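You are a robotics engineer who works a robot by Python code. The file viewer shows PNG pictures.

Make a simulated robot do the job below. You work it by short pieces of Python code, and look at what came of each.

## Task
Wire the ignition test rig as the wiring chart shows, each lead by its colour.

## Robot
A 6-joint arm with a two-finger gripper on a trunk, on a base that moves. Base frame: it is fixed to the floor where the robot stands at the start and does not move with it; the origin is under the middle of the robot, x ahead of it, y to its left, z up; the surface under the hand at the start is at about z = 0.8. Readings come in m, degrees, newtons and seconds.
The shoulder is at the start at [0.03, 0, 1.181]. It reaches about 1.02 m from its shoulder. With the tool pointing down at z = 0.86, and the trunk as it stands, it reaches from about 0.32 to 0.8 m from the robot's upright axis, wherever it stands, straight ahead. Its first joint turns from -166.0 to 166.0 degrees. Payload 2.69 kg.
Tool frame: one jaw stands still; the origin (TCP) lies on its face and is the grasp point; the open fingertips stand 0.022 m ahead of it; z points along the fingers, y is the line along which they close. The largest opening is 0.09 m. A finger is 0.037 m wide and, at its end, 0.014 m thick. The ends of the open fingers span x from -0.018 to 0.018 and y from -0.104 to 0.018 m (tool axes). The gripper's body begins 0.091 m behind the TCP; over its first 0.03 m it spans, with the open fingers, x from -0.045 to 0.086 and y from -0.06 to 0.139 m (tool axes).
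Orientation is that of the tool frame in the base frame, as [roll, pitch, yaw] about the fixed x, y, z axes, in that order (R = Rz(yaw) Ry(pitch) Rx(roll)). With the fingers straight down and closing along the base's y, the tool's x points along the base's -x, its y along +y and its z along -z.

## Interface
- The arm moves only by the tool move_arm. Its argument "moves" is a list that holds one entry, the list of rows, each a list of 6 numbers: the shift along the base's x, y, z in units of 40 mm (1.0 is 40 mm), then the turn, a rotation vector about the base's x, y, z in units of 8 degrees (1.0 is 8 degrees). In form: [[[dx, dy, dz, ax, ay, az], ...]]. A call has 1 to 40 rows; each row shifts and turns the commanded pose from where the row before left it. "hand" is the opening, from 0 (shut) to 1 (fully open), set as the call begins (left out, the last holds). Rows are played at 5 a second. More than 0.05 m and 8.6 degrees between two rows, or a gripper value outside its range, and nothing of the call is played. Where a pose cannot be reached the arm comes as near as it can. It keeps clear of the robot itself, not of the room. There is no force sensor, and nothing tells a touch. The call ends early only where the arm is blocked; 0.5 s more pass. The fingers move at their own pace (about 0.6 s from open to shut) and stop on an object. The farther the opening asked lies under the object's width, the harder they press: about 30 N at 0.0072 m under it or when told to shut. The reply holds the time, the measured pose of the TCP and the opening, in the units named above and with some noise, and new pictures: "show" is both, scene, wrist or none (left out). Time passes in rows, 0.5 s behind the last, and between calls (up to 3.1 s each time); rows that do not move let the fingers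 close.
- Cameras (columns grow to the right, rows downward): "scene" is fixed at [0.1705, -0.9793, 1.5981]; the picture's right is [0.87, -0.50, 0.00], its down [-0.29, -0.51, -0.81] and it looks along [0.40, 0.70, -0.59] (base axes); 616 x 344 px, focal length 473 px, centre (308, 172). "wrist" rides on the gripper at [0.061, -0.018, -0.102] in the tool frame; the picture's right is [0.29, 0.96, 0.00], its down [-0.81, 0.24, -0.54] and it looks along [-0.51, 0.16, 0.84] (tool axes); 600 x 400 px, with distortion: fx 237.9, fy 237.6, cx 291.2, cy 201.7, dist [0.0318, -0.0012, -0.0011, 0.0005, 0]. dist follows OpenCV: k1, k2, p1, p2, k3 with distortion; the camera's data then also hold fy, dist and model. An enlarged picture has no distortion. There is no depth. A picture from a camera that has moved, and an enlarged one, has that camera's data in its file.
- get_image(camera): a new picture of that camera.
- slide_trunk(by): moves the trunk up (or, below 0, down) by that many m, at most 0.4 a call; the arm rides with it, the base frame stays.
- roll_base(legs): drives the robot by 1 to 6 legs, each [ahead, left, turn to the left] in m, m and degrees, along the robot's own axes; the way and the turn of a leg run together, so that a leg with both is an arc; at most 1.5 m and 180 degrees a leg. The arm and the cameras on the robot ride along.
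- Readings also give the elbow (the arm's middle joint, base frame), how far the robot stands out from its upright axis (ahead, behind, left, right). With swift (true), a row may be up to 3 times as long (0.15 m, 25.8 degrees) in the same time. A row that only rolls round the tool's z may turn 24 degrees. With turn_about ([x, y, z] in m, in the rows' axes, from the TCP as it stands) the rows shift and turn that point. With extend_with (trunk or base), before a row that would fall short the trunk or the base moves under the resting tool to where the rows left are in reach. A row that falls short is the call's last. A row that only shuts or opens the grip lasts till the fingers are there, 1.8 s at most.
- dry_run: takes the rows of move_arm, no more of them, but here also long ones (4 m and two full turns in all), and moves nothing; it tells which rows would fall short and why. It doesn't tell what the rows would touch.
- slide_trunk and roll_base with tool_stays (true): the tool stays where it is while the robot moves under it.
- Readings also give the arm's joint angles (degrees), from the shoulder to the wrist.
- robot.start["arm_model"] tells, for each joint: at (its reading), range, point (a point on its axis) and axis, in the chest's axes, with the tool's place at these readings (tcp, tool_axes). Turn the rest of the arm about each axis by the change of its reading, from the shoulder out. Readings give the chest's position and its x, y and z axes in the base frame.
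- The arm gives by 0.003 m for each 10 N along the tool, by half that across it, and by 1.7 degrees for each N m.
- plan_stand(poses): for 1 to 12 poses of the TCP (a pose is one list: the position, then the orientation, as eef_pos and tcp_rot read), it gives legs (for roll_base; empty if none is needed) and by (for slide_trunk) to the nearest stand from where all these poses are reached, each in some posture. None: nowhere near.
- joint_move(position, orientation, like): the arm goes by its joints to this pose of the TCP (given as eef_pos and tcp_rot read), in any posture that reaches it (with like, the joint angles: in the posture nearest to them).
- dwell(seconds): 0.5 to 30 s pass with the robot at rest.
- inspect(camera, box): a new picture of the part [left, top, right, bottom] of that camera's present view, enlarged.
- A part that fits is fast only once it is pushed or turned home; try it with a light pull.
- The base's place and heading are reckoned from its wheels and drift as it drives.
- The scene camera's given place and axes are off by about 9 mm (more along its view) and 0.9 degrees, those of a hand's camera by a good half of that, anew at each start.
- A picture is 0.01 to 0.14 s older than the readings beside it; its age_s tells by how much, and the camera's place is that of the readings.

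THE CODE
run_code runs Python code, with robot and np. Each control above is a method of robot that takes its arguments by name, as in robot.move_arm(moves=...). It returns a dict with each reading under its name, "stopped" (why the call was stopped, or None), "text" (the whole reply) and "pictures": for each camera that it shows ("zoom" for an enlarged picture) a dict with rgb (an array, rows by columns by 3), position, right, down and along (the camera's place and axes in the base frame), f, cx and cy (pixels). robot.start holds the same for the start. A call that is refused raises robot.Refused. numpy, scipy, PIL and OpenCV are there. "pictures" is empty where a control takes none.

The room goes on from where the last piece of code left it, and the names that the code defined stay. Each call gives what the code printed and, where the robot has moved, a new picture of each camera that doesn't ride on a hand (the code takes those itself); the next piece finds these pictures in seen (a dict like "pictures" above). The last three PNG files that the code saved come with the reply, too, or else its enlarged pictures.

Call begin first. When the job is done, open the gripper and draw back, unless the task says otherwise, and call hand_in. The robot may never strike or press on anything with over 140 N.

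Request:
begin()

```text
The code runs in /workdir/runs/start0.
t: 0.0
eef_pos: [0.5809, -0.1959, 1.1289]
tcp_rot: [180.0, -0.1, 179.9]
grip_width: 0.0902
joint angles: [19.6, 29.3, 0.0, 89.5, 0.0, 61.0, -19.7]
elbow: [0.2506, -0.0749, 1.515]
trunk travel left (down, up): [-0.25, 0.29]
robot x, y, heading: [0.0011, 0.0031, -0.2]
stands out: [0.636, 0.27, 0.27, 0.303]
chest position: [0.0036, -0.0015, 1.181]
chest axes: [[1.0, 0.0, -0.0031], [0.0, 1.0, 0.001], [0.0031, -0.001, 1.0]]
at 0 s; pictures: scene
```

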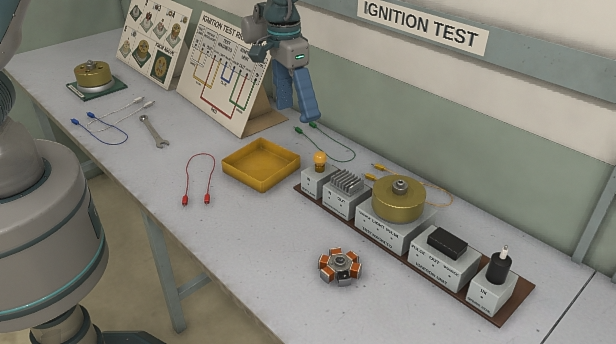

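```python
from PIL import Image
import json
def save(p,name):
    Image.fromarray(np.asarray(p['rgb']).astype('uint8')).save(name)
print({k:v for k,v in robot.start.items() if k!='pictures'})
r=robot.get_image(camera='wrist'); save(r['pictures']['wrist'],'w.png')
print({k:v for k,v in r['pictures']['wrist'].items() if k!='rgb'})
r=robot.inspect(camera='scene',box=[110,0,290,140]); save(r['pictures']['zoom'],'z1.png')
print({k:v for k,v in r['pictures']['zoom'].items() if k!='rgb'})
r=robot.inspect(camera='scene',box=[280,120,540,330]); save(r['pictures']['zoom'],'z2.png')
```

```text
{'stopped': None, 'text': 't: 0.0\neef_pos: [0.5809, -0.1959, 1.1289]\ntcp_rot: [180.0, -0.1, 179.9]\ngrip_width: 0.0902\njoint angles: [19.6, 29.3, 0.0, 89.5, 0.0, 61.0, -19.7]\nelbow: [0.2506, -0.0749, 1.515]\ntrunk travel left (down, up): [-0.25, 0.29]\nrobot x, y, heading: [0.0011, 0.0031, -0.2]\nstands out: [0.636, 0.27, 0.27, 0.303]\nchest position: [0.0036, -0.0015, 1.181]\nchest axes: [[1.0, 0.0, -0.0031], [0.0, 1.0, 0.001], [0.0031, -0.001, 1.0]]', 't': 0.0, 'eef_pos': [0.5809, -0.1959, 1.1289], 'tcp_rot': [180.0, -0.1, 179.9], 'grip_width': 0.0902, 'joint angles': [19.6, 29.3, 0.0, 89.5, 0.0, 61.0, -19.7], 'elbow': [0.2506, -0.0749, 1.515], 'trunk travel left (down, up)': [-0.25, 0.29], 'robot x, y, heading': [0.0011, 0.0031, -0.2], 'stands out': [0.636, 0.27, 0.27, 0.303], 'chest position': [0.0036, -0.0015, 1.181], 'chest axes': [[1.0, 0.0, -0.0031], [0.0, 1.0, 0.001], [0.0031, -0.001, 1.0]], 'arm_model': {'at': [19.64, 29.32, 0.0, 89.53, 0.04, 61.03, -19.66], 'range': [[-164.0, 164.0], [-84.0, 118.0], [0.0, 0.0], [2.0, 147.0], [-164.0, 164.0], [-115.0, 115.0], [-172.0, 172.0]], 'point': [[0.0269, 0.001, -0.1724], [0.0264, 0.0012, 0.0008], [0.0821, -0.0188, 0.107], [0.2449, -0.0769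, 0.3358], [0.3617, -0.1186, 0.313], [0.5721, -0.1937, 0.1909], [0.5725, -0.1938, 0.1209]], 'axis': [[0.0031, -0.001, -1.0], [0.3362, 0.9418, 0.0001], [0.0, 0.0, 0.0], [0.3362, 0.9418, 0.0001], [0.8264, -0.2949, -0.4797], [0.3365, 0.9417, 0.0007], [0.0052, -0.0011, -1.0]], 'slides': [False, False, False, False, False, False, False], 'tcp': [0.5734, -0.194, -0.0471], 'tool_axes': [[-1.0, 0.0, -0.0052], [0.0, 1.0, -0.0011], [0.0052, -0.0011, -1.0]]}}
{'position': array([ 0.5193, -0.2141,  1.2315]), 'right': array([-2.886e-01,  9.575e-01, -1.000e-04]), 'down': array([0.8079, 0.2435, 0.5366]), 'along': array([ 0.5138,  0.1547, -0.8438]), 'f': 237.9, 'cx': 291.2, 'cy': 201.7, 'fy': 237.6, 'dist': array([ 0.0318, -0.0012, -0.0011,  0.0005,  0.    ]), 'model': 'radial', 'age_s': 0.092}
{'position': array([ 0.1705, -0.9793,  1.5981]), 'right': array([ 0.8667, -0.4989,  0.    ]), 'down': array([-0.294 , -0.5106, -0.808 ]), 'along': array([ 0.4031,  0.7002, -0.5892]), 'f': 1161.2, 'cx': 573.4, 'cy': 422.6, 'age_s': 0.111}
at 0 s; pictures: w.png, z1.png, z2.png
```

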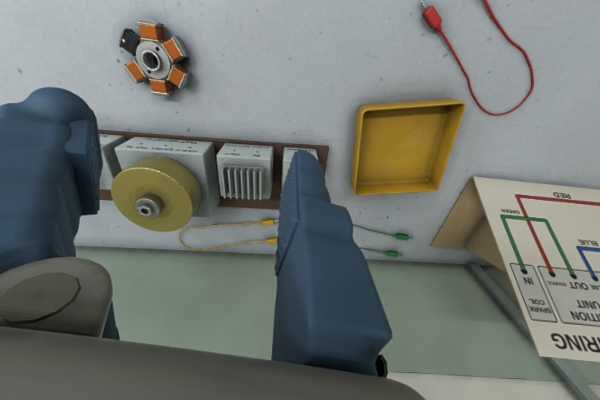

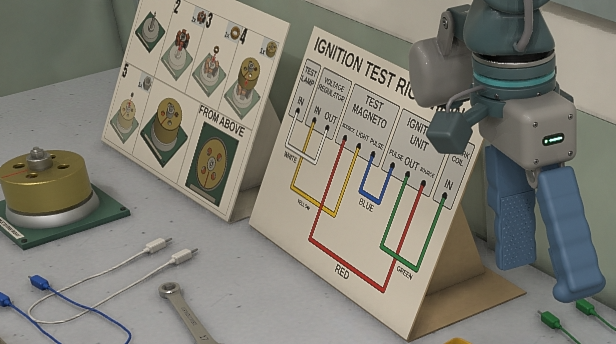

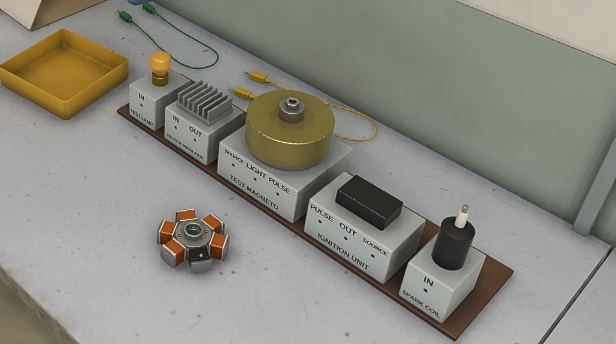

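```python
r=robot.inspect(camera='scene',box=[175,10,275,130]); save(r['pictures']['zoom'],'z1.png')
r=robot.inspect(camera='scene',box=[290,140,420,260]); save(r['pictures']['zoom'],'z2.png')
r=robot.inspect(camera='scene',box=[50,60,250,220]); save(r['pictures']['zoom'],'z3.png')
```

```text
at 0 s; pictures: z1.png, z2.png, z3.png
```

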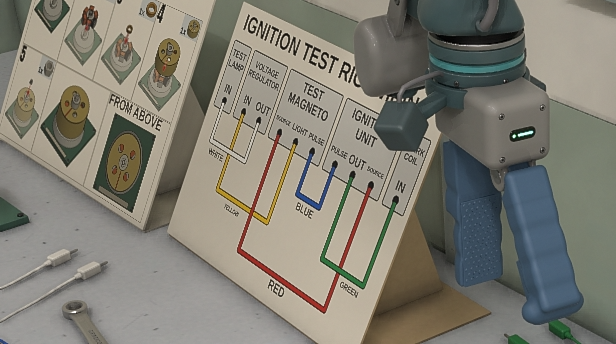

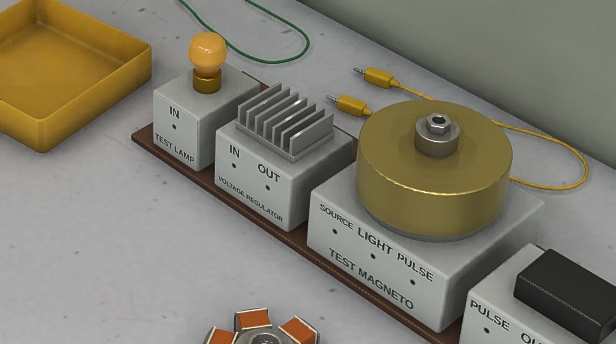

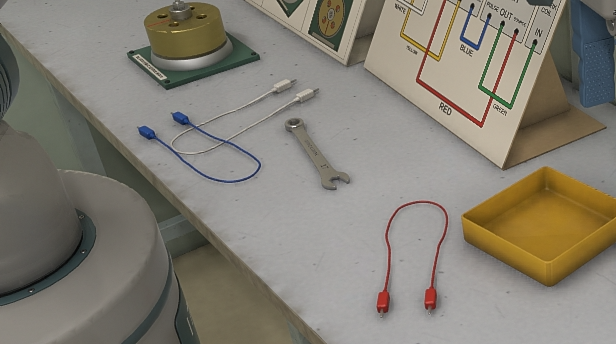

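```python
import cv2
from scipy.spatial.transform import Rotation as Rot
np.set_printoptions(precision=4,suppress=True,linewidth=150)
def camR(p): return np.array([p['right'],p['down'],p['along']]).T
def ray(p,u,v):
    if p.get('dist') is not None:
        K=np.array([[p['f'],0,p['cx']],[0,p.get('fy',p['f']),p['cy']],[0,0,1]])
        x,y=cv2.undistortPoints(np.array([[[u,v]]],float),K,np.array(p['dist']))[0,0]
    else:
        x,y=(u-p['cx'])/p['f'],(v-p['cy'])/p['f']
    d=camR(p)@np.array([x,y,1.]); return np.array(p['position']),d/np.linalg.norm(d)
def onz(p,u,v,z=0.8):
    o,d=ray(p,u,v); return o+d*(z-o[2])/d[2]
def proj(p,X):
    c=camR(p).T@(np.array(X)-np.array(p['position']))
    x,y=c[0]/c[2],c[1]/c[2]
    if p.get('dist') is not None:
        k1,k2,p1,p2,k3=p['dist']; r2=x*x+y*y; s=1+k1*r2+k2*r2*r2
        x,y=x*s+2*p1*x*y+p2*(r2+2*x*x), y*s+p1*(r2+2*y*y)+2*p2*x*y
    return np.array([p['f']*x+p['cx'],p.get('fy',p['f'])*y+p['cy']])
def tri(obs):
    A=np.zeros((3,3));b=np.zeros(3)
    for p,u,v in obs:
        o,d=ray(p,u,v);M=np.eye(3)-np.outer(d,d);A+=M;b+=M@o
    X=np.linalg.solve(A,b)
    return X,[proj(p,X)-[u,v] for p,u,v in obs]
S=robot.get_image(camera='scene')['pictures']['scene']
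for n,(u,v) in dict(red1=(185,200),red2=(207,199),redloop=(201,154),blue1=(75,122),blue2=(91,115),white1=(139,100),white2=(149,104),green1=(299,130),green2=(313,124),yel1=(370,177),yel2=(379,167),yelloop=(452,200),stator=(340,268),boardFL=(293,188),boardFR=(500,327),boardBR=(535,286),trayF=(262,193),trayL=(222,170),chartR=(241,138),chartRB=(289,119),chartL=(177,91),edge1=(285,343),edge2=(100,160),wall1=(600,270),wall2=(330,122),wrench=(152,130)).items():
    print(n,onz(S,u,v))
print(robot.start.keys())
```

```text
red1 [0.3711 0.0227 0.8   ]
red2 [ 0.4231 -0.0025  0.8   ]
redloop [0.4822 0.2107 0.8   ]
blue1 [0.1814 0.6054 0.8   ]
blue2 [0.2364 0.6289 0.8   ]
white1 [0.4067 0.6583 0.8   ]
white2 [0.4301 0.6095 0.8   ]
green1 [0.8071 0.1854 0.8   ]
green2 [0.8663 0.1959 0.8   ]
yel1 [ 0.8564 -0.139   0.8   ]
yel2 [ 0.9078 -0.1125  0.8   ]
yelloop [ 0.9845 -0.3304  0.8   ]
stator [ 0.5965 -0.3832  0.8   ]
boardFL [ 0.6438 -0.0748  0.8   ]
boardFR [ 0.786  -0.6709  0.8   ]
boardBR [ 0.9323 -0.6359  0.8   ]
trayF [ 0.5608 -0.0523  0.8   ]
trayL [0.5065 0.1013 0.8   ]
chartR [0.6234 0.2345 0.8   ]
chartRB [0.8128 0.2653 0.8   ]
chartL [0.5481 0.6604 0.8   ]
edge1 [ 0.4009 -0.4907  0.8   ]
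edge2 [0.2114 0.3297 0.8   ]
wall1 [ 1.0961 -0.6776  0.8   ]
wall2 [0.9224 0.1789 0.8   ]
wrench [0.3913 0.4248 0.8   ]
dict_keys(['stopped', 'text', 't', 'eef_pos', 'tcp_rot', 'grip_width', 'joint angles', 'elbow', 'trunk travel left (down, up)', 'robot x, y, heading', 'stands out', 'chest position', 'chest axes', 'pictures', 'arm_model'])
at 0 s; pictures: none, as the robot has not moved
```

```python
R0=np.diag([-1.,1,-1])
def Rz(a): return Rot.from_euler('z',a,degrees=True).as_matrix()
def Ry(a): return Rot.from_euler('y',a,degrees=True).as_matrix()
def Rx(a): return Rot.from_euler('x',a,degrees=True).as_matrix()
def Rtool(psi,tilt=0,roll=0):
    # psi heading of tool -x; tilt>0: fingers point ahead (along heading)
    return Rz(psi)@Rx(roll)@Ry(-tilt)@R0
def rpy(R): return Rot.from_matrix(R).as_euler('xyz',degrees=True)
class St: pass
st=St()
def upd(r):
    st.r=r; st.p=np.array(r['eef_pos']); st.R=Rot.from_euler('xyz',r['tcp_rot'],degrees=True).as_matrix(); st.w=r['grip_width']
    return r
upd(robot.start); st.cp=st.p.copy(); st.cR=st.R.copy()
def rows_to(p0,R0_,p1,R1,step=0.03,astep=6):
    d=np.array(p1)-p0; rv=Rot.from_matrix(R1@R0_.T).as_rotvec(degrees=True)
    n=int(max(1,np.ceil(np.linalg.norm(d)/step-1e-9),np.ceil(np.linalg.norm(rv)/astep-1e-9)))
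    return [list(map(float,np.r_[d/n/0.04,rv/n/8]))]*n
def brief(r):
    print('t',r['t'],'p',r['eef_pos'],'rot',r['tcp_rot'],'w',r['grip_width'],'j',r['joint angles'],'stop',r['stopped'])
def go(p=None,R=None,hand=None,step=0.03,astep=6,quiet=False,**kw):
    p=st.cp if p is None else np.array(p,float); R=st.cR if R is None else R
    rows=rows_to(st.cp,st.cR,p,R,step,astep)
    while rows:
        a=dict(moves=[rows[:40]],**kw)
        if hand is not None: a['hand']=hand
        r=upd(robot.move_arm(**a)); rows=rows[40:]
        if r['stopped']:
            print('STOPPED',r['text']); st.cp=st.p.copy(); st.cR=st.R.copy(); return r
    st.cp=p.copy(); st.cR=R.copy()
    if not quiet: brief(r); print('   err mm',(st.p-p)*1000,'deg',Rot.from_matrix(st.R@R.T).as_rotvec(degrees=True))
    return r
def dry(wps):
    p,R=st.cp,st.cR; rows=[]
    for p1,R1 in wps:
        rows+=rows_to(p,R,p1,R1,0.1,20); p,R=np.array(p1,float),R1
    t=robot.dry_run(moves=[rows])['text']; print(t); return t
shots={}
def wr(name,show=True):
    r=robot.get_image(camera='wrist'); p=r['pictures']['wrist']; p['tp']=st.p.copy(); p['tR']=st.R.copy(); shots[name]=p
    if show: save(p,name+'.png')
    return p
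def zoom(name,box,cam='wrist',show=True):
    r=robot.inspect(camera=cam,box=[int(b) for b in box]); p=r['pictures']['zoom']; p['tp']=st.p.copy(); p['tR']=st.R.copy(); shots[name]=p
    if show: save(p,name+'.png')
    return p
dry([([0.55,-0.25,1.0],Rtool(13.4,15))])
r=go([0.55,-0.25,1.0],Rtool(13.4,15))
print(r['text'])
wr('a1')
```

```text
every row is in reach
t 2.2 p [0.5484, -0.2481, 1.001] rot [180.0, 15.0, -166.5] w 0.0902 j [29.8, 33.5, 0.0, 107.2, 20.9, 29.8, -60.8] stop None
   err mm [-1.6  1.9  1. ] deg [0.  0.  0.1]
t: 2.2
eef_pos: [0.5484, -0.2481, 1.001]
tcp_rot: [180.0, 15.0, -166.5]
grip_width: 0.0902
joint angles: [29.8, 33.5, 0.0, 107.2, 20.9, 29.8, -60.8]
elbow: [0.2525, -0.1269, 1.4982]
joints allow a turn about the tool's z of: [230.0, -110.0]
trunk travel left (down, up): [-0.25, 0.29]
robot x, y, heading: [0.0011, 0.0031, -0.2]
stands out: [0.59, 0.27, 0.27, 0.356]
chest position: [0.0033, -0.0019, 1.181]
chest axes: [[1.0, 0.0, -0.0028], [0.0, 1.0, 0.0013], [0.0028, -0.0013, 1.0]]
at 2 s; pictures: scene, a1.png
```

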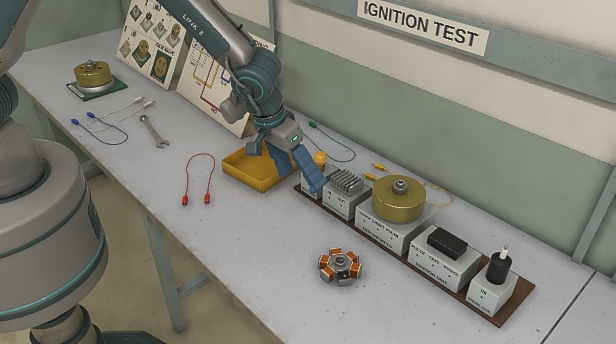

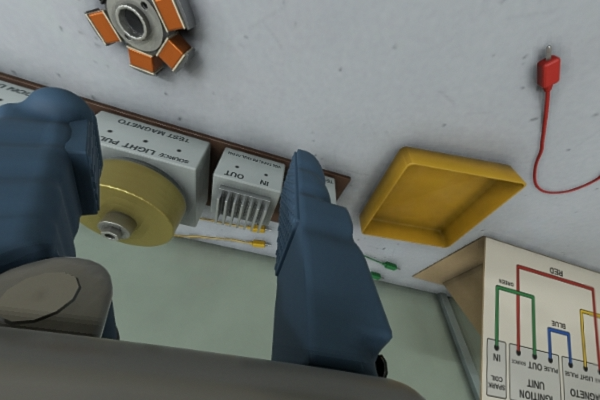

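```python
p=zoom('a1z1',[90,90,300,230]); print({k:v for k,v in p.items() if k!='rgb'}, p['rgb'].shape)
p=zoom('a1z2',[490,25,600,125])
for i in range(5):
    r=upd(robot.dwell(seconds=0.5)); brief(r)
```

```text
{'position': array([ 0.4694, -0.286 ,  1.0839]), 'right': array([-0.4957,  0.8654, -0.0737]), 'down': array([0.5677, 0.387 , 0.7267]), 'along': array([ 0.6574,  0.3183, -0.6831]), 'f': 676.0, 'cx': 567.6, 'cy': 315.1, 'age_s': 0.113, 'tp': array([ 0.5484, -0.2481,  1.001 ]), 'tR': array([[-0.9392, -0.2334,  0.2517],
       [-0.2255,  0.9724,  0.0604],
       [-0.2588,  0.    , -0.9659]])} (396, 600, 3)
t 2.8 p [0.5486, -0.2486, 1.0005] rot [180.0, 14.9, -166.5] w 0.0902 j [29.9, 33.6, 0.0, 107.1, 20.9, 29.9, -60.8] stop None
t 3.3 p [0.5486, -0.2486, 1.0005] rot [180.0, 14.9, -166.5] w 0.0902 j [29.9, 33.6, 0.0, 107.1, 20.9, 29.9, -60.8] stop None
t 3.8 p [0.5486, -0.2486, 1.0005] rot [180.0, 14.9, -166.5] w 0.0902 j [29.9, 33.6, 0.0, 107.1, 20.9, 29.9, -60.8] stop None
t 4.3 p [0.5486, -0.2486, 1.0005] rot [180.0, 14.9, -166.5] w 0.0902 j [29.9, 33.6, 0.0, 107.1, 20.9, 29.9, -60.8] stop None
t 4.8 p [0.5486, -0.2486, 1.0005] rot [180.0, 14.9, -166.5] w 0.0902 j [29.9, 33.6, 0.0, 107.1, 20.9, 29.9, -60.8] stop None
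at 5 s; pictures: scene, a1z1.png, a1z2.png
```

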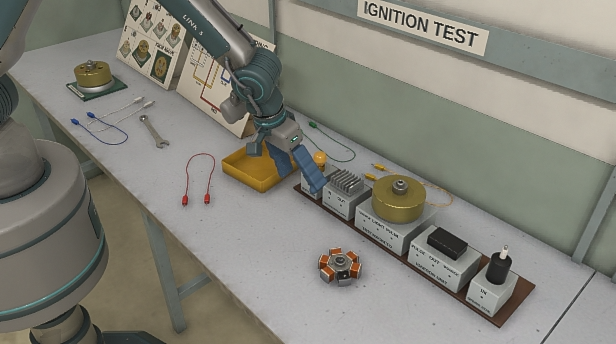

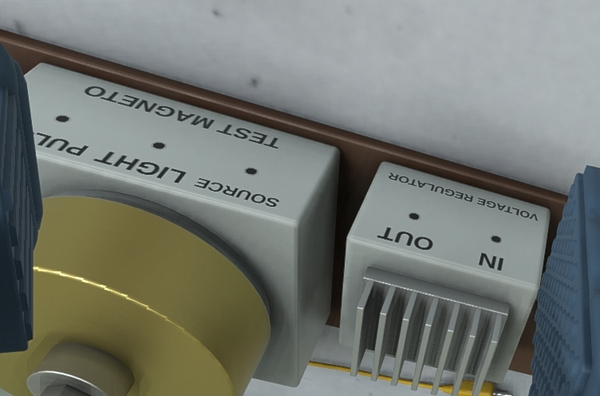

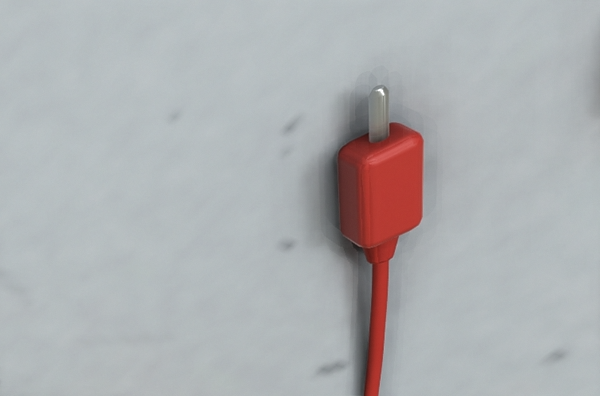

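```python
p=zoom('s1',[280,140,530,320],cam='scene')
r=go([0.57,-0.40,0.99],Rtool(13.4,25)); upd(robot.dwell(seconds=0.5))
wr('a2'); zoom('a2z',[90,60,300,200])
```

```text
t 6.6 p [0.5675, -0.3977, 0.9916] rot [179.7, 24.9, -166.5] w 0.0902 j [43.9, 44.4, 0.0, 90.0, 36.2, 37.4, -85.2] stop None
   err mm [-2.5  2.3  1.6] deg [0.2413 0.1605 0.2265]
at 7 s; pictures: scene, s1.png, a2.png, a2z.png
```

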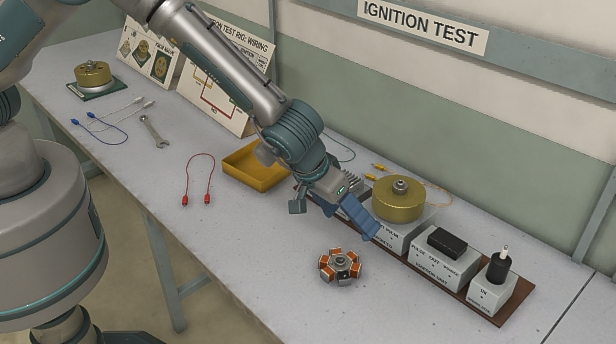

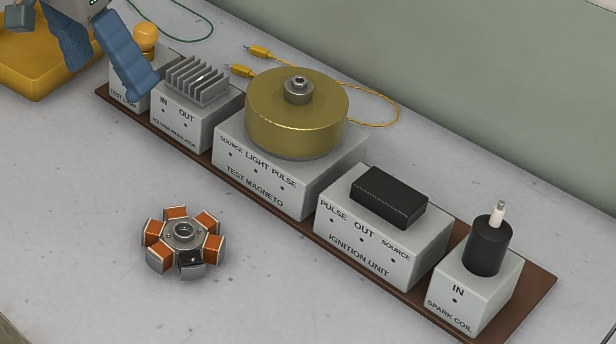

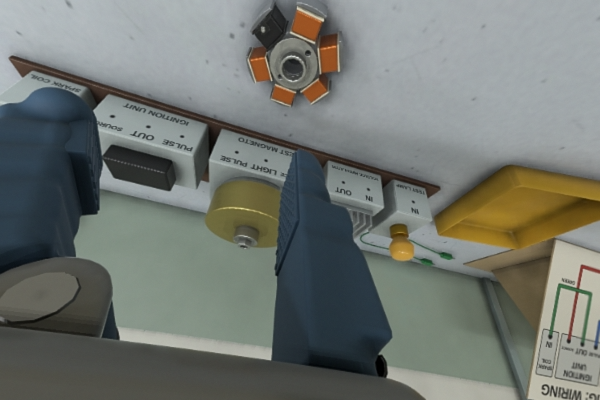

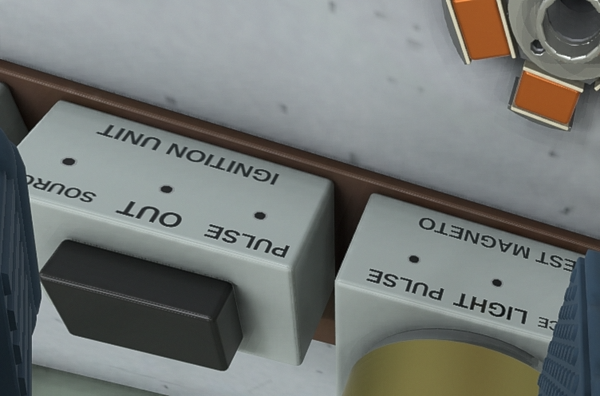

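```python
A,B,s1=shots['a1z1'],shots['a2z'],shots['s1']
print('Mpulse',tri([(A,63,119),(B,414,259)]))
print('Mlight',tri([(A,159,146),(B,497,283)]))
print('VRout',tri([(A,414,216),(shots['a2'],343,182)]))
print('VRin',tri([(A,496,239),(shots['a2'],368,191)]))
print('Mpulse s',tri([(A,63,119),(B,414,259),(s1,282,187)]))
print(B['position'],B['tp'])
```

```text
Mpulse (array([ 0.7255, -0.4163,  0.8365]), [array([-1.4523,  2.3087]), array([ 1.1684, -2.1857])])
Mlight (array([ 0.7162, -0.3771,  0.8372]), [array([-1.399,  2.326]), array([ 1.2073, -2.1752])])
VRout (array([ 0.6907, -0.2653,  0.8366]), [array([-1.2171,  2.1145]), array([ 0.4455, -0.6708])])
VRin (array([ 0.6802, -0.227 ,  0.8404]), [array([-2.5146,  4.2341]), array([ 0.9694, -1.334 ])])
Mpulse s (array([ 0.7121, -0.4116,  0.8524]), [array([-11.216 ,   3.6831]), array([11.8922,  9.7125]), array([-0.0432,  5.5206])])
[ 0.4768 -0.4404  1.0595] [ 0.5675 -0.398   0.9912]
at 7 s; pictures: none, as the robot has not moved
```

```python
import time
from scipy import ndimage as ndi
sock={}
for n,(p,u,v) in dict(Lin=(shots['a2'],414,197),Vin=(A,496,239),Vout=(A,414,216),Msrc=(A,251,171),Mlight=(A,159,146),Mpulse=(B,414,259),Ipulse=(B,260,215),Iout=(B,166,189),Isrc=(B,68,161)).items():
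    sock[n]=onz(p,u,v,0.837)
d=(sock['Isrc']-sock['Vin']);d/=np.linalg.norm(d)
sock['Cin']=sock['Isrc']+d*0.095
for n in sock: print(n,sock[n], proj(s1,sock[n]))
print(np.degrees(np.arctan2(d[1],d[0]))+90)
print(onz(s1,455,301,0.85),onz(s1,393,260,0.85),onz(s1,361,240,0.85))
def blob(p,uv,rad,search):
    g=np.asarray(p['rgb']).astype(float); gr=g.mean(2)
    bg=ndi.grey_closing(ndi.gaussian_filter(gr,1),size=(int(rad*4)+1,)*2)
    dk=(bg-ndi.gaussian_filter(gr,0.7))/np.maximum(bg,1)
    lab,n=ndi.label(dk>0.35); best=None
    for i,sl in enumerate(ndi.find_objects(lab)):
        m=lab==i+1; a=m.sum()
        if a<0.35*np.pi*rad**2 or a>1.9*np.pi*rad**2: continue
        yy,xx=np.nonzero(m); c=np.array([xx.mean(),yy.mean()])
        ev=np.linalg.eigvalsh(np.cov(xx,yy)); fill=a/(4*np.pi*np.sqrt(max(ev[0]*ev[1],1e-6)))
        if fill<0.92 or ev[0]/ev[1]<0.2: continue
        ring=ndi.binary_dilation(m,iterations=int(rad)+2)&~ndi.binary_dilation(m,iterations=3)
        col=g[ring].mean(0)
        if col.mean()<90 or g[ring].mean(1).std()>18: continue
        dd=np.linalg.norm(c-uv)
        if dd<search and (best is None or dd<best[0]): best=(dd,c,a,ev)
    return best
obs=[]
def look_socks(names=None,search=0.009,store=True,verbose=False):
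    upd(robot.dwell(seconds=0.5))
    W=wr('tmp',False); out={}
    for n in names or sock:
        uv=proj(fixcam(W),sock[n])
        if not(15<uv[0]<585 and 15<uv[1]<330): continue
        if (sock[n]-W['position'])@W['along']<0.03: continue
        x0=int(np.clip(uv[0]-51,0,498)); y0=int(np.clip(uv[1]-34,0,332))
        Z=zoom('tmpz',[x0,y0,x0+102,y0+68],show=False)
        dep=(sock[n]-Z['position'])@Z['along']; sc=Z['f']/dep
        b=blob(Z,proj(fixcam(Z),sock[n]),0.0021*sc,search*sc)
        if b:
            o=dict(n=n,p={k:v for k,v in Z.items() if k!='rgb'},uv=b[1],area=b[2],sc=sc,j=st.r['joint angles']); out[n]=o
            if store: obs.append(o)
            if verbose: print(n,b[1],(b[1]-proj(fixcam(Z),sock[n]))/sc*1000,'dia mm',4*np.sqrt(b[3])/sc*1000)
    return out
def fixcam(p): return p
t0=time.time();look_socks(verbose=True);print(time.time()-t0)
```

```text
Lin [ 0.6578 -0.1606  0.837 ] [132.9242 100.9769]
Vin [ 0.6801 -0.2263  0.837 ] [173.0414 122.8849]
Vout [ 0.6888 -0.2653  0.837 ] [195.1521 137.67  ]
Msrc [ 0.7056 -0.3381  0.837 ] [239.2987 166.8815]
Mlight [ 0.7147 -0.3768  0.837 ] [264.3629 183.2958]
Mpulse [ 0.7267 -0.4164  0.837 ] [292.957  200.0457]
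Ipulse [ 0.742  -0.4851  0.837 ] [341.8176 232.7107]
Iout [ 0.7513 -0.5246  0.837 ] [372.0799 252.4968]
Isrc [ 0.76   -0.5639  0.837 ] [403.3384 273.3937]
Cin [ 0.7819 -0.6563  0.837 ] [484.2051 326.2435]
13.324131518317031
[ 0.7699 -0.6247  0.85  ] [ 0.7536 -0.5517  0.85  ] [ 0.7434 -0.5126  0.85  ]
Lin [298.5536 231.4286] [-1.2353  7.1832] dia mm [2.9624 4.8092]
Vin [297.6209 211.3297] [-1.4963  2.1294] dia mm [3.2016 4.6872]
Vout [296.9796 211.0255] [-1.547   2.1569] dia mm [3.2564 4.7422]
Mlight [292.9313 205.824 ] [-1.7411  1.7186] dia mm [3.3987 4.8234]
Mpulse [302.8252 197.9472] [-0.1935  0.009 ] dia mm [3.446  4.8676]
Ipulse [297.663  199.9928] [-0.2275  0.2173] dia mm [3.4054 5.1226]
Iout [298.5734 201.802 ] [0.0298 0.0763] dia mm [3.3005 5.3467]
Isrc [298.6571 199.7238] [0.1146 0.2751] dia mm [3.2284 5.6019]
12.252066135406494
at 8 s; pictures: scene, 036_zoom.png, 037_zoom.png, 038_zoom.png
```

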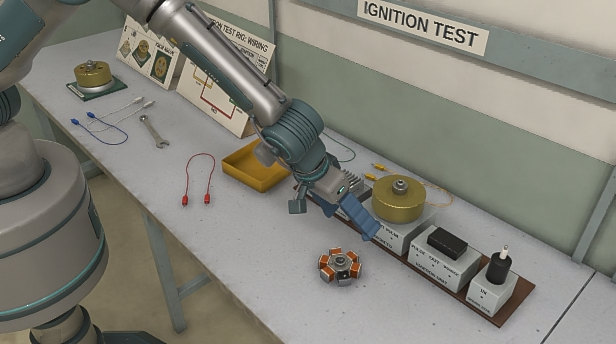

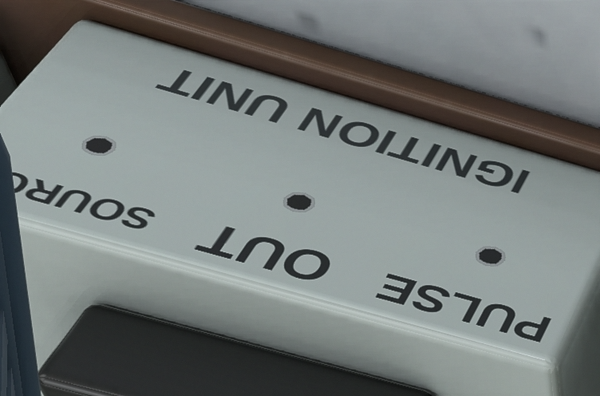

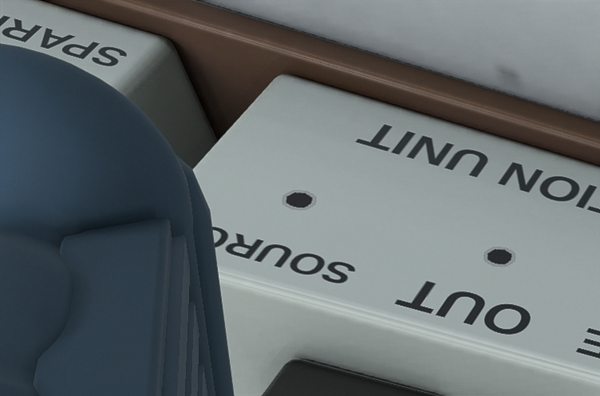

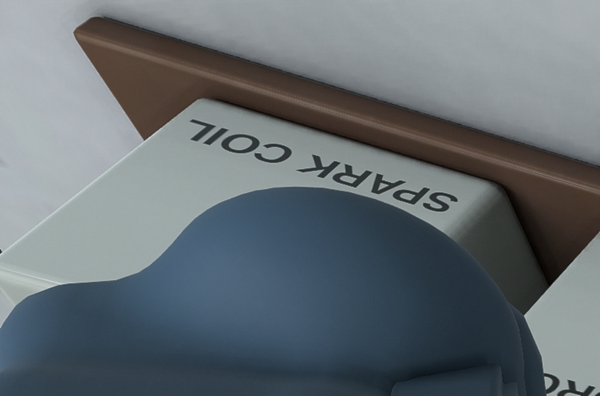

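```python
for o in obs:
    if o['n']=='Lin': sock['Lin']=onz(o['p'],*o['uv'],0.838)
sock['Cin']=sock['Isrc']+d*0.075
PSI=13.4
nn=Rz(PSI)@[1,0,0]; ll=Rz(PSI)@[0,1,0]; up=np.array([0,0,1.])
poses=[(sock['Isrc']-0.10*nn+0.0*ll+0.10*up,Rtool(PSI,25)),
(sock['Isrc']-0.08*nn-0.02*ll+0.08*up,Rtool(PSI-25,10)),
(sock['Ipulse']-0.06*nn+0.0*ll+0.09*up,Rtool(PSI+20,0,0)),
(sock['Mlight']-0.08*nn+0.02*ll+0.10*up,Rtool(PSI-20,35,0)),
(sock['Msrc']-0.08*nn+0.0*ll+0.09*up,Rtool(PSI,10,15)),
]
dry(poses)
for P,R in poses:
    go(P,R); o=look_socks(); print(list(o))
wr('a3')
```

```text
would fall short: row 3, 4, 5, 6, 7, 8, 9 (row 3: the arm is stretched; short by 0.027 m and 0.0 degrees; another posture of the arm reaches the last pose; with extend_with the robot looks for a place from which the rows are in reach)
t 10.0 p [0.6514, -0.5671, 0.9443] rot [179.7, 25.0, -166.4] w 0.0902 j [48.5, 84.4, 0.0, 11.9, 23.1, 72.6, -66.9] stop None
   err mm [-11.3441  19.9703   7.3   ] deg [0.2644 0.0635 0.3268]
['Vin', 'Vout', 'Msrc', 'Mlight', 'Mpulse', 'Isrc', 'Cin']
t 11.3 p [0.6518, -0.5674, 0.9438] rot [179.7, 24.2, -168.1] w 0.0902 j [48.2, 84.2, 0.0, 12.2, 22.1, 72.3, -65.0] stop None
   err mm [-35.0346  34.4908  26.8   ] deg [  0.3269 -14.2995  23.4673]
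['Vin', 'Vout', 'Msrc', 'Mlight', 'Mpulse', 'Ipulse', 'Isrc', 'Cin']
t 13.1 p [0.6506, -0.5265, 0.9468] rot [179.5, 20.6, -151.6] w 0.0902 j [46.1, 83.1, 0.0, 12.6, 20.2, 79.7, -77.5] stop None
   err mm [-33.0198 -27.4666  19.8   ] deg [ 11.0066 -17.4273  -4.8561]
['Vin', 'Vout', 'Msrc', 'Ipulse', 'Iout', 'Isrc', 'Cin']
t 16.0 p [0.5968, -0.3993, 0.9585] rot [174.9, 55.3, 165.2] w 0.0902 j [44.9, 47.6, 0.0, 107.1, 126.2, 37.4, -151.8] stop None
   err mm [-35.4404 -23.4455  21.5   ] deg [ -0.2138 -20.6069  -4.4768]
['Vin', 'Vout', 'Msrc', 'Mlight', 'Mpulse', 'Ipulse', 'Iout', 'Isrc', 'Cin']
t 18.3 p [0.5907, -0.3808, 0.9484] rot [161.2, 27.8, 179.5] w 0.0902 j [45.2, 52.9, 0.0, 81.9, 45.6, 49.1, -81.2] stop None
   err mm [-37.0393 -24.1757  21.4   ] deg [  5.0227 -17.7826 -10.0352]
['Lin', 'Vin', 'Vout', 'Msrc', 'Mlight', 'Mpulse', 'Ipulse']
at 19 s; pictures: scene, a3.png
```

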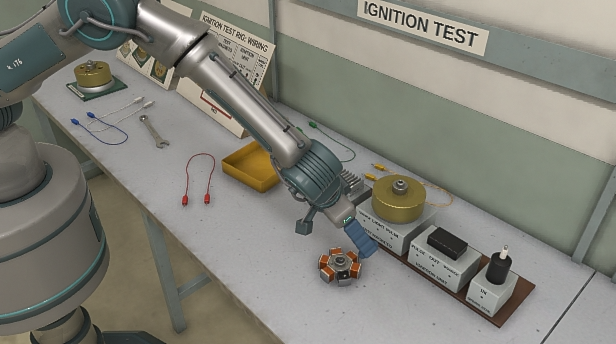

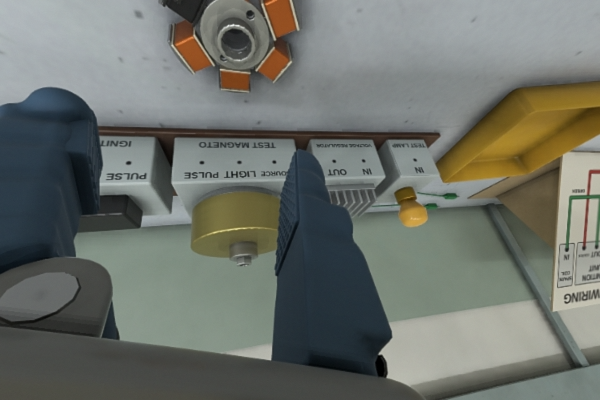

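```python
def sync(): st.cp=st.p.copy(); st.cR=st.R.copy()
def go(p=None,R=None,hand=None,step=0.03,astep=6,quiet=False,check=True,**kw):
    p=st.cp if p is None else np.array(p,float); R=st.cR if R is None else R
    rows=rows_to(st.cp,st.cR,p,R,step,astep)
    if check and 'extend_with' not in kw:
        t=robot.dry_run(moves=[rows_to(st.cp,st.cR,p,R,max(step,0.03),max(astep,6))])['text']
        if 'every row is in reach' not in t: raise RuntimeError('reach: '+t)
    while rows:
        a=dict(moves=[rows[:40]],**kw)
        if hand is not None: a['hand']=hand
        r=upd(robot.move_arm(**a)); rows=rows[40:]
        if r['stopped'] or 'short' in r['text']:
            sync(); raise RuntimeError('STOPPED '+r['text'])
    st.cp=p.copy(); st.cR=R.copy()
    e=(st.p-p)*1000; ea=Rot.from_matrix(st.R@R.T).as_rotvec(degrees=True)
    if not quiet: brief(r); print('   err mm',e.round(1),'deg',ea.round(1))
    if np.linalg.norm(e)>8 or np.linalg.norm(ea)>3: raise RuntimeError('large error %s %s'%(e,ea))
    return r
sync()
for i in range(3): go()
go(st.cp+[0,0,0.02]); go(); go(st.cp+[0,0,-0.02]);go()
import pickle
def bundle(obs,verbose=True,x0=None):
    from scipy.optimize import least_squares
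    names=sorted(set(o['n'] for o in obs))
    def camfix(p,x):
        q=dict(p); Rc=camR(p)@Rot.from_rotvec(x[3:6]).as_matrix()
        q['position']=p['position']+camR(p)@x[:3]; q['right'],q['down'],q['along']=Rc.T; return q
    def res(x):
        r=[]
        for o in obs:
            i=names.index(o['n']); X=x[6+3*i:9+3*i]
            r+=list((proj(camfix(o['p'],x),X)-o['uv'])/o['sc']*1000)
        return np.r_[r,x[:3]/0.005*0.3,x[3:6]/0.01*0.3]
    x=np.r_[np.zeros(6),np.concatenate([sock[n] for n in names])]
    s=least_squares(res,x,loss='soft_l1',f_scale=0.5,x_scale=0.001)
    r=s.fun[:-6].reshape(-1,2)
    if verbose:
        print('cam mm',s.x[:3]*1000,'deg',np.degrees(s.x[3:6]),'rms',np.sqrt((r**2).mean()))
        for i,n in enumerate(names): print(n,s.x[6+3*i:9+3*i],[tuple(np.round(r[k],1).tolist()) for k,o in enumerate(obs) if o['n']==n])
    return s.x[:6],{n:s.x[6+3*i:9+3*i] for i,n in enumerate(names)},r
cx6,sk,r=bundle(obs)
```

```text
t 19.0 p [0.5913, -0.3819, 0.9476] rot [161.3, 27.9, 179.4] w 0.0902 j [45.1, 52.9, 0.0, 82.0, 45.7, 49.0, -81.3] stop None
   err mm [0. 0. 0.] deg [-0.1  0.  -0.1]
t 19.3 p [0.5913, -0.3819, 0.9475] rot [161.3, 27.9, 179.4] w 0.0902 j [45.1, 52.9, 0.0, 82.0, 45.7, 49.0, -81.3] stop None
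   err mm [ 0.   0.  -0.1] deg [-0.1  0.  -0.1]
t 19.6 p [0.5913, -0.3819, 0.9476] rot [161.3, 27.9, 179.4] w 0.0902 j [45.1, 52.9, 0.0, 82.0, 45.7, 49.0, -81.3] stop None
   err mm [0. 0. 0.] deg [-0.1  0.  -0.1]
t 20.3 p [0.5923, -0.3824, 0.9669] rot [161.3, 27.8, 179.4] w 0.0902 j [45.1, 51.9, 0.0, 81.9, 45.0, 49.7, -80.2] stop None
   err mm [ 1.  -0.5 -0.7] deg [-0.1  0.1 -0.1]
t 20.5 p [0.5925, -0.3823, 0.9672] rot [161.3, 27.8, 179.4] w 0.0902 j [45.1, 51.9, 0.0, 81.9, 45.0, 49.7, -80.3] stop None
   err mm [ 1.2 -0.4 -0.4] deg [-0.1  0.1 -0.1]
t 21.3 p [0.5924, -0.3814, 0.9484] rot [161.3, 27.9, 179.4] w 0.0902 j [45.1, 53.7, 0.0, 81.9, 46.1, 48.5, -82.0] stop None
   err mm [1.1 0.5 0.8] deg [-0.1  0.  -0.1]
t 21.6 p [0.5928, -0.3814, 0.9482] rot [161.3, 27.9, 179.4] w 0.0902 j [45.1, 53.7, 0.0, 81.8, 46.1, 48.5, -81.9] stop None
   err mm [1.5 0.5 0.6] deg [-0.1  0.  -0.1]
cam mm [ 1.2985 11.0933 -6.9711] deg [0.5932 0.3771 1.4285] rms 0.6001494132008841
Cin [ 0.7679 -0.6295  0.8423] [(-0.1, 1.3), (-0.5, 0.8), (1.5, -0.3), (-0.2, -0.8)]
Iout [ 0.7429 -0.5197  0.8458] [(0.0, 0.8), (0.1, -0.4), (-0.1, -0.1)]
Ipulse [ 0.7339 -0.4809  0.8463] [(-0.1, 0.2), (0.1, 0.6), (0.1, -0.7), (-0.1, -0.5), (0.1, 0.2)]
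Isrc [ 0.7509 -0.5585  0.8447] [(0.2, 0.3), (-0.3, 0.8), (-0.1, 0.5), (0.7, -0.9), (-0.5, -0.7)]
Lin [ 0.6665 -0.1422  0.8476] [(0.3, -0.2), (-0.2, 0.2)]
Mlight [ 0.7104 -0.374   0.8483] [(-0.1, -0.4), (-1.0, 0.2), (0.6, 0.4), (-0.3, -0.7), (0.6, 0.2)]
Mpulse [ 0.7186 -0.413   0.8477] [(-0.2, -0.3), (-0.7, 0.3), (0.5, 0.3), (-0.2, -0.6), (0.4, 0.1)]
Msrc [ 0.7018 -0.335   0.8492] [(-1.0, 0.1), (0.7, 0.4), (0.0, -0.4), (-0.5, -0.6), (0.8, 0.2)]
Vin [ 0.6778 -0.2221  0.8508] [(0.5, -0.5), (-1.6, -0.1), (0.6, 0.3), (-0.1, 0.2), (-1.9, -0.8), (1.0, 0.4)]
Vout [ 0.6862 -0.2614  0.8503] [(0.3, -0.4), (-1.4, 0.0), (0.7, 0.4), (-0.1, -0.0), (-1.2, -0.7), (1.0, 0.3)]
at 22 s; pictures: scene
```

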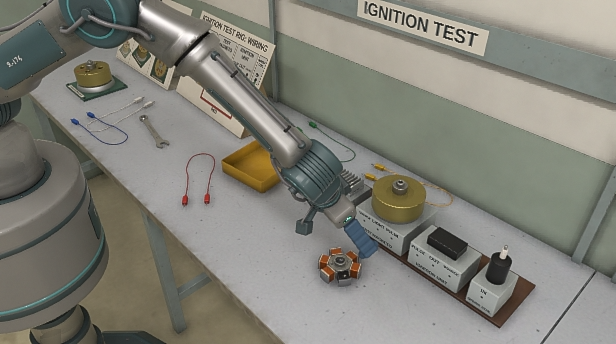

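```python
S=robot.get_image(camera='scene')['pictures']['scene']
im=Image.fromarray(S['rgb']).resize((1232,688),Image.LANCZOS); a=np.array(im)
for z,r_,c in [(0.8,0.27,(255,0,0)),(0.8,0.15,(0,255,0)),(0.1,0.27,(0,0,255)),(0.3,0.27,(0,255,255)),(1.0,0.15,(255,255,0))]:
    for t in np.linspace(0,6.28,80):
        uv=proj(S,[r_*np.cos(t),r_*np.sin(t),z])*2; cv2.circle(a,tuple(int(x) for x in uv),1,c,-1)
Image.fromarray(a).save('o.png')
print('leg foot',onz(S,180,331,0.0))
zoom('s2',[0,130,300,344],cam='scene')
print(st.r['text'])
```

```text
leg foot [0.2994 0.2522 0.    ]
t: 21.6
eef_pos: [0.5928, -0.3814, 0.9482]
tcp_rot: [161.3, 27.9, 179.4]
grip_width: 0.0902
joint angles: [45.1, 53.7, 0.0, 81.8, 46.1, 48.5, -81.9]
elbow: [0.2754, -0.2447, 1.3885]
joints allow a turn about the tool's z of: [250.0, -90.0]
trunk travel left (down, up): [-0.25, 0.29]
robot x, y, heading: [0.0011, 0.0031, -0.2]
stands out: [0.624, 0.27, 0.27, 0.51]
chest position: [0.0034, -0.0024, 1.1809]
chest axes: [[1.0, 0.0, -0.003], [0.0, 1.0, 0.0025], [0.003, -0.0025, 1.0]]
at 22 s; pictures: o.png, s2.png
```

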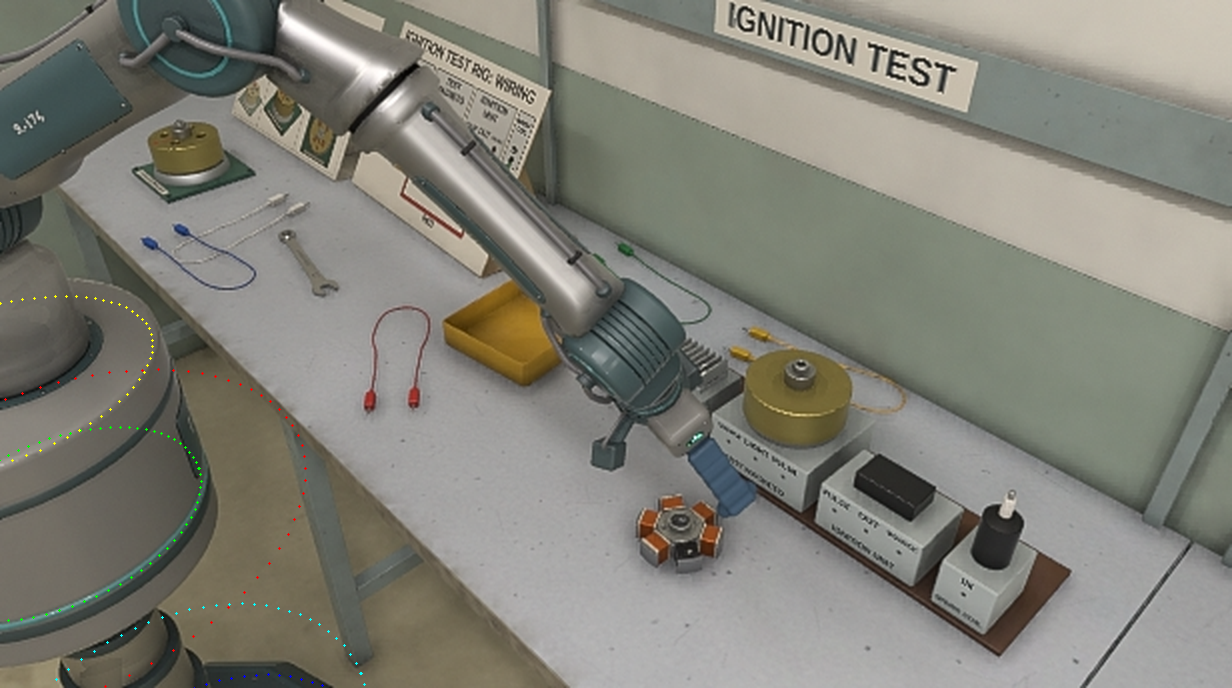

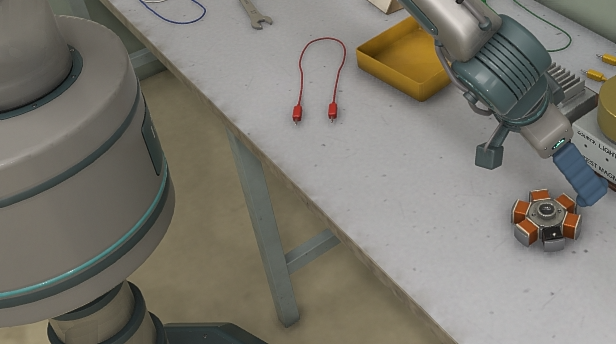

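```python
go(st.cp+[-0.03,0,0.10]); 
go([0.47,-0.45,1.13],Rtool(-30,0))
uv=proj(S,st.p+[0,0,0.05]); print(uv)
zoom('g1',[uv[0]-110,uv[1]-65,uv[0]+110,uv[1]+65],cam='scene')
go(R=Rtool(60,0),hand=0.17); upd(robot.dwell(seconds=1))
zoom('g2',[uv[0]-110,uv[1]-65,uv[0]+110,uv[1]+65],cam='scene')
wr('g3')
```

```text
t 22.9 p [0.5599, -0.3812, 1.0481] rot [161.3, 27.9, 179.3] w 0.0902 j [47.1, 42.3, 0.0, 86.5, 41.8, 54.3, -77.3] stop None
   err mm [-1.4  0.7  0.5] deg [-0.1  0.  -0.2]
t 25.0 p [0.4707, -0.4506, 1.1306] rot [-179.7, -0.3, 149.9] w 0.0902 j [45.5, 35.5, 0.0, 78.5, -0.3, 65.9, -15.2] stop None
   err mm [ 0.7 -0.6  0.6] deg [-0.1  0.4 -0.1]
[305.7017 158.6188]
t 28.7 p [0.4713, -0.4508, 1.1294] rot [-179.8, 0.0, -119.9] w 0.0158 j [45.6, 35.4, 0.0, 79.0, 0.1, 65.3, -105.9] stop None
   err mm [ 1.3 -0.8 -0.6] deg [-0.1 -0.2  0.1]
at 30 s; pictures: scene, g1.png, g2.png, g3.png
```

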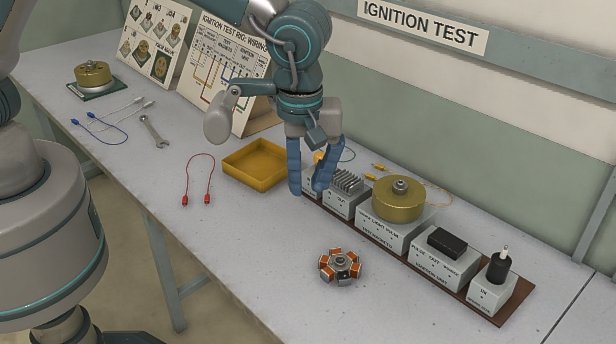

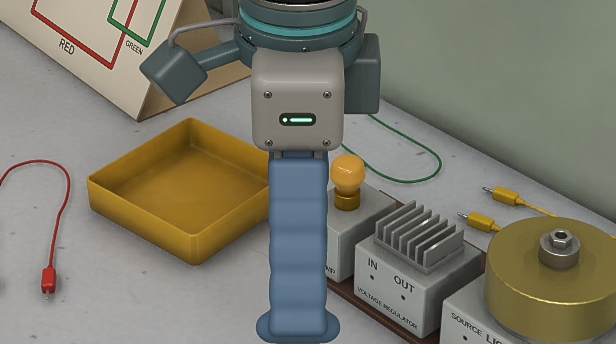

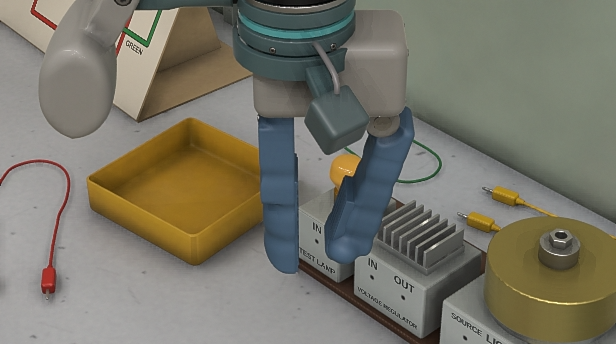

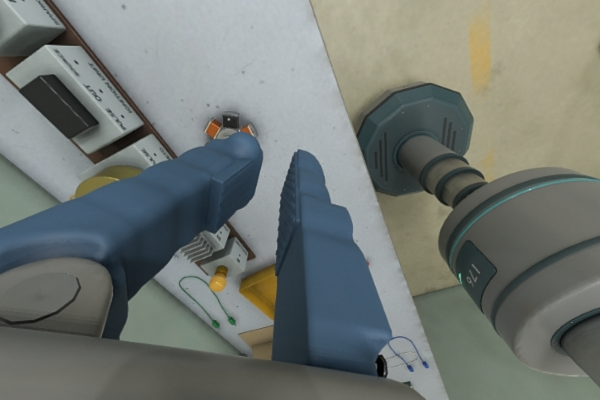

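```python
P=np.array([0.40,-0.42,1.15])
v=P-S['position']; v/=np.linalg.norm(v)
zt=np.array([0,0,-1.]); zt=zt-(zt@v)*v; zt/=np.linalg.norm(zt)
xt=-v; RA=np.array([xt,np.cross(zt,xt),zt]).T
yt=v; RB=np.array([np.cross(yt,zt),yt,zt]).T
def toolgrid(name,plane,half=(0.06,0.035),c=(0,0,0)):
    C=st.p+st.R@np.array(c); uv=proj(S,C); sc=473/((C-S['position'])@S['along'])
    Z=zoom(name,[uv[0]-half[0]*sc,uv[1]-half[1]*sc,uv[0]+half[0]*sc,uv[1]+half[1]*sc],cam='scene',show=False)
    a=cv2.resize(np.array(Z['rgb']),None,fx=2,fy=2,interpolation=cv2.INTER_CUBIC)
    for i in range(-8,9):
        for j in range(-8,9):
            q=np.zeros(3); q[plane]=i*0.01; q[2]=j*0.01
            u=(proj(Z,st.p+st.R@q)+0.5)*2
            cv2.circle(a,(int(u[0]),int(u[1])),4 if i==j==0 else 2,(255,0,0),-1)
    Image.fromarray(a).save(name+'.png')
go(P,RA,hand=0.17); upd(robot.dwell(seconds=0.5)); toolgrid('g1',1,c=(0,-0.01,-0.005))
go(hand=0.0); upd(robot.dwell(seconds=1));print(st.w); toolgrid('g2',1,c=(0,-0.01,-0.005))
go(P,RB,hand=0.17); upd(robot.dwell(seconds=0.5)); toolgrid('g3',0,c=(0,0,-0.005))
```

```text
t 32.2 p [0.4, -0.4181, 1.1498] rot [-179.6, -36.8, -112.3] w 0.0158 j [34.2, 21.8, 0.0, 106.2, -46.6, 53.4, -72.6] stop None
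   err mm [ 0.   1.9 -0.2] deg [-0.4 -0.2  0.2]
t 33.5 p [0.4004, -0.418, 1.1497] rot [-179.7, -36.6, -112.4] w 0.0001 j [34.1, 21.8, 0.0, 106.1, -46.5, 53.5, -72.7] stop None
   err mm [ 0.4  2.  -0.3] deg [-0.1 -0.2  0.1]
0.0001
t 37.9 p [0.4002, -0.4178, 1.1493] rot [-143.2, 0.0, 157.8] w 0.015 j [34.1, 21.9, 0.0, 106.1, -46.6, 53.7, 17.3] stop None
   err mm [ 0.2  2.2 -0.7] deg [-0.2  0.1  0.1]
at 38 s; pictures: scene, g1.png, g2.png, g3.png
```

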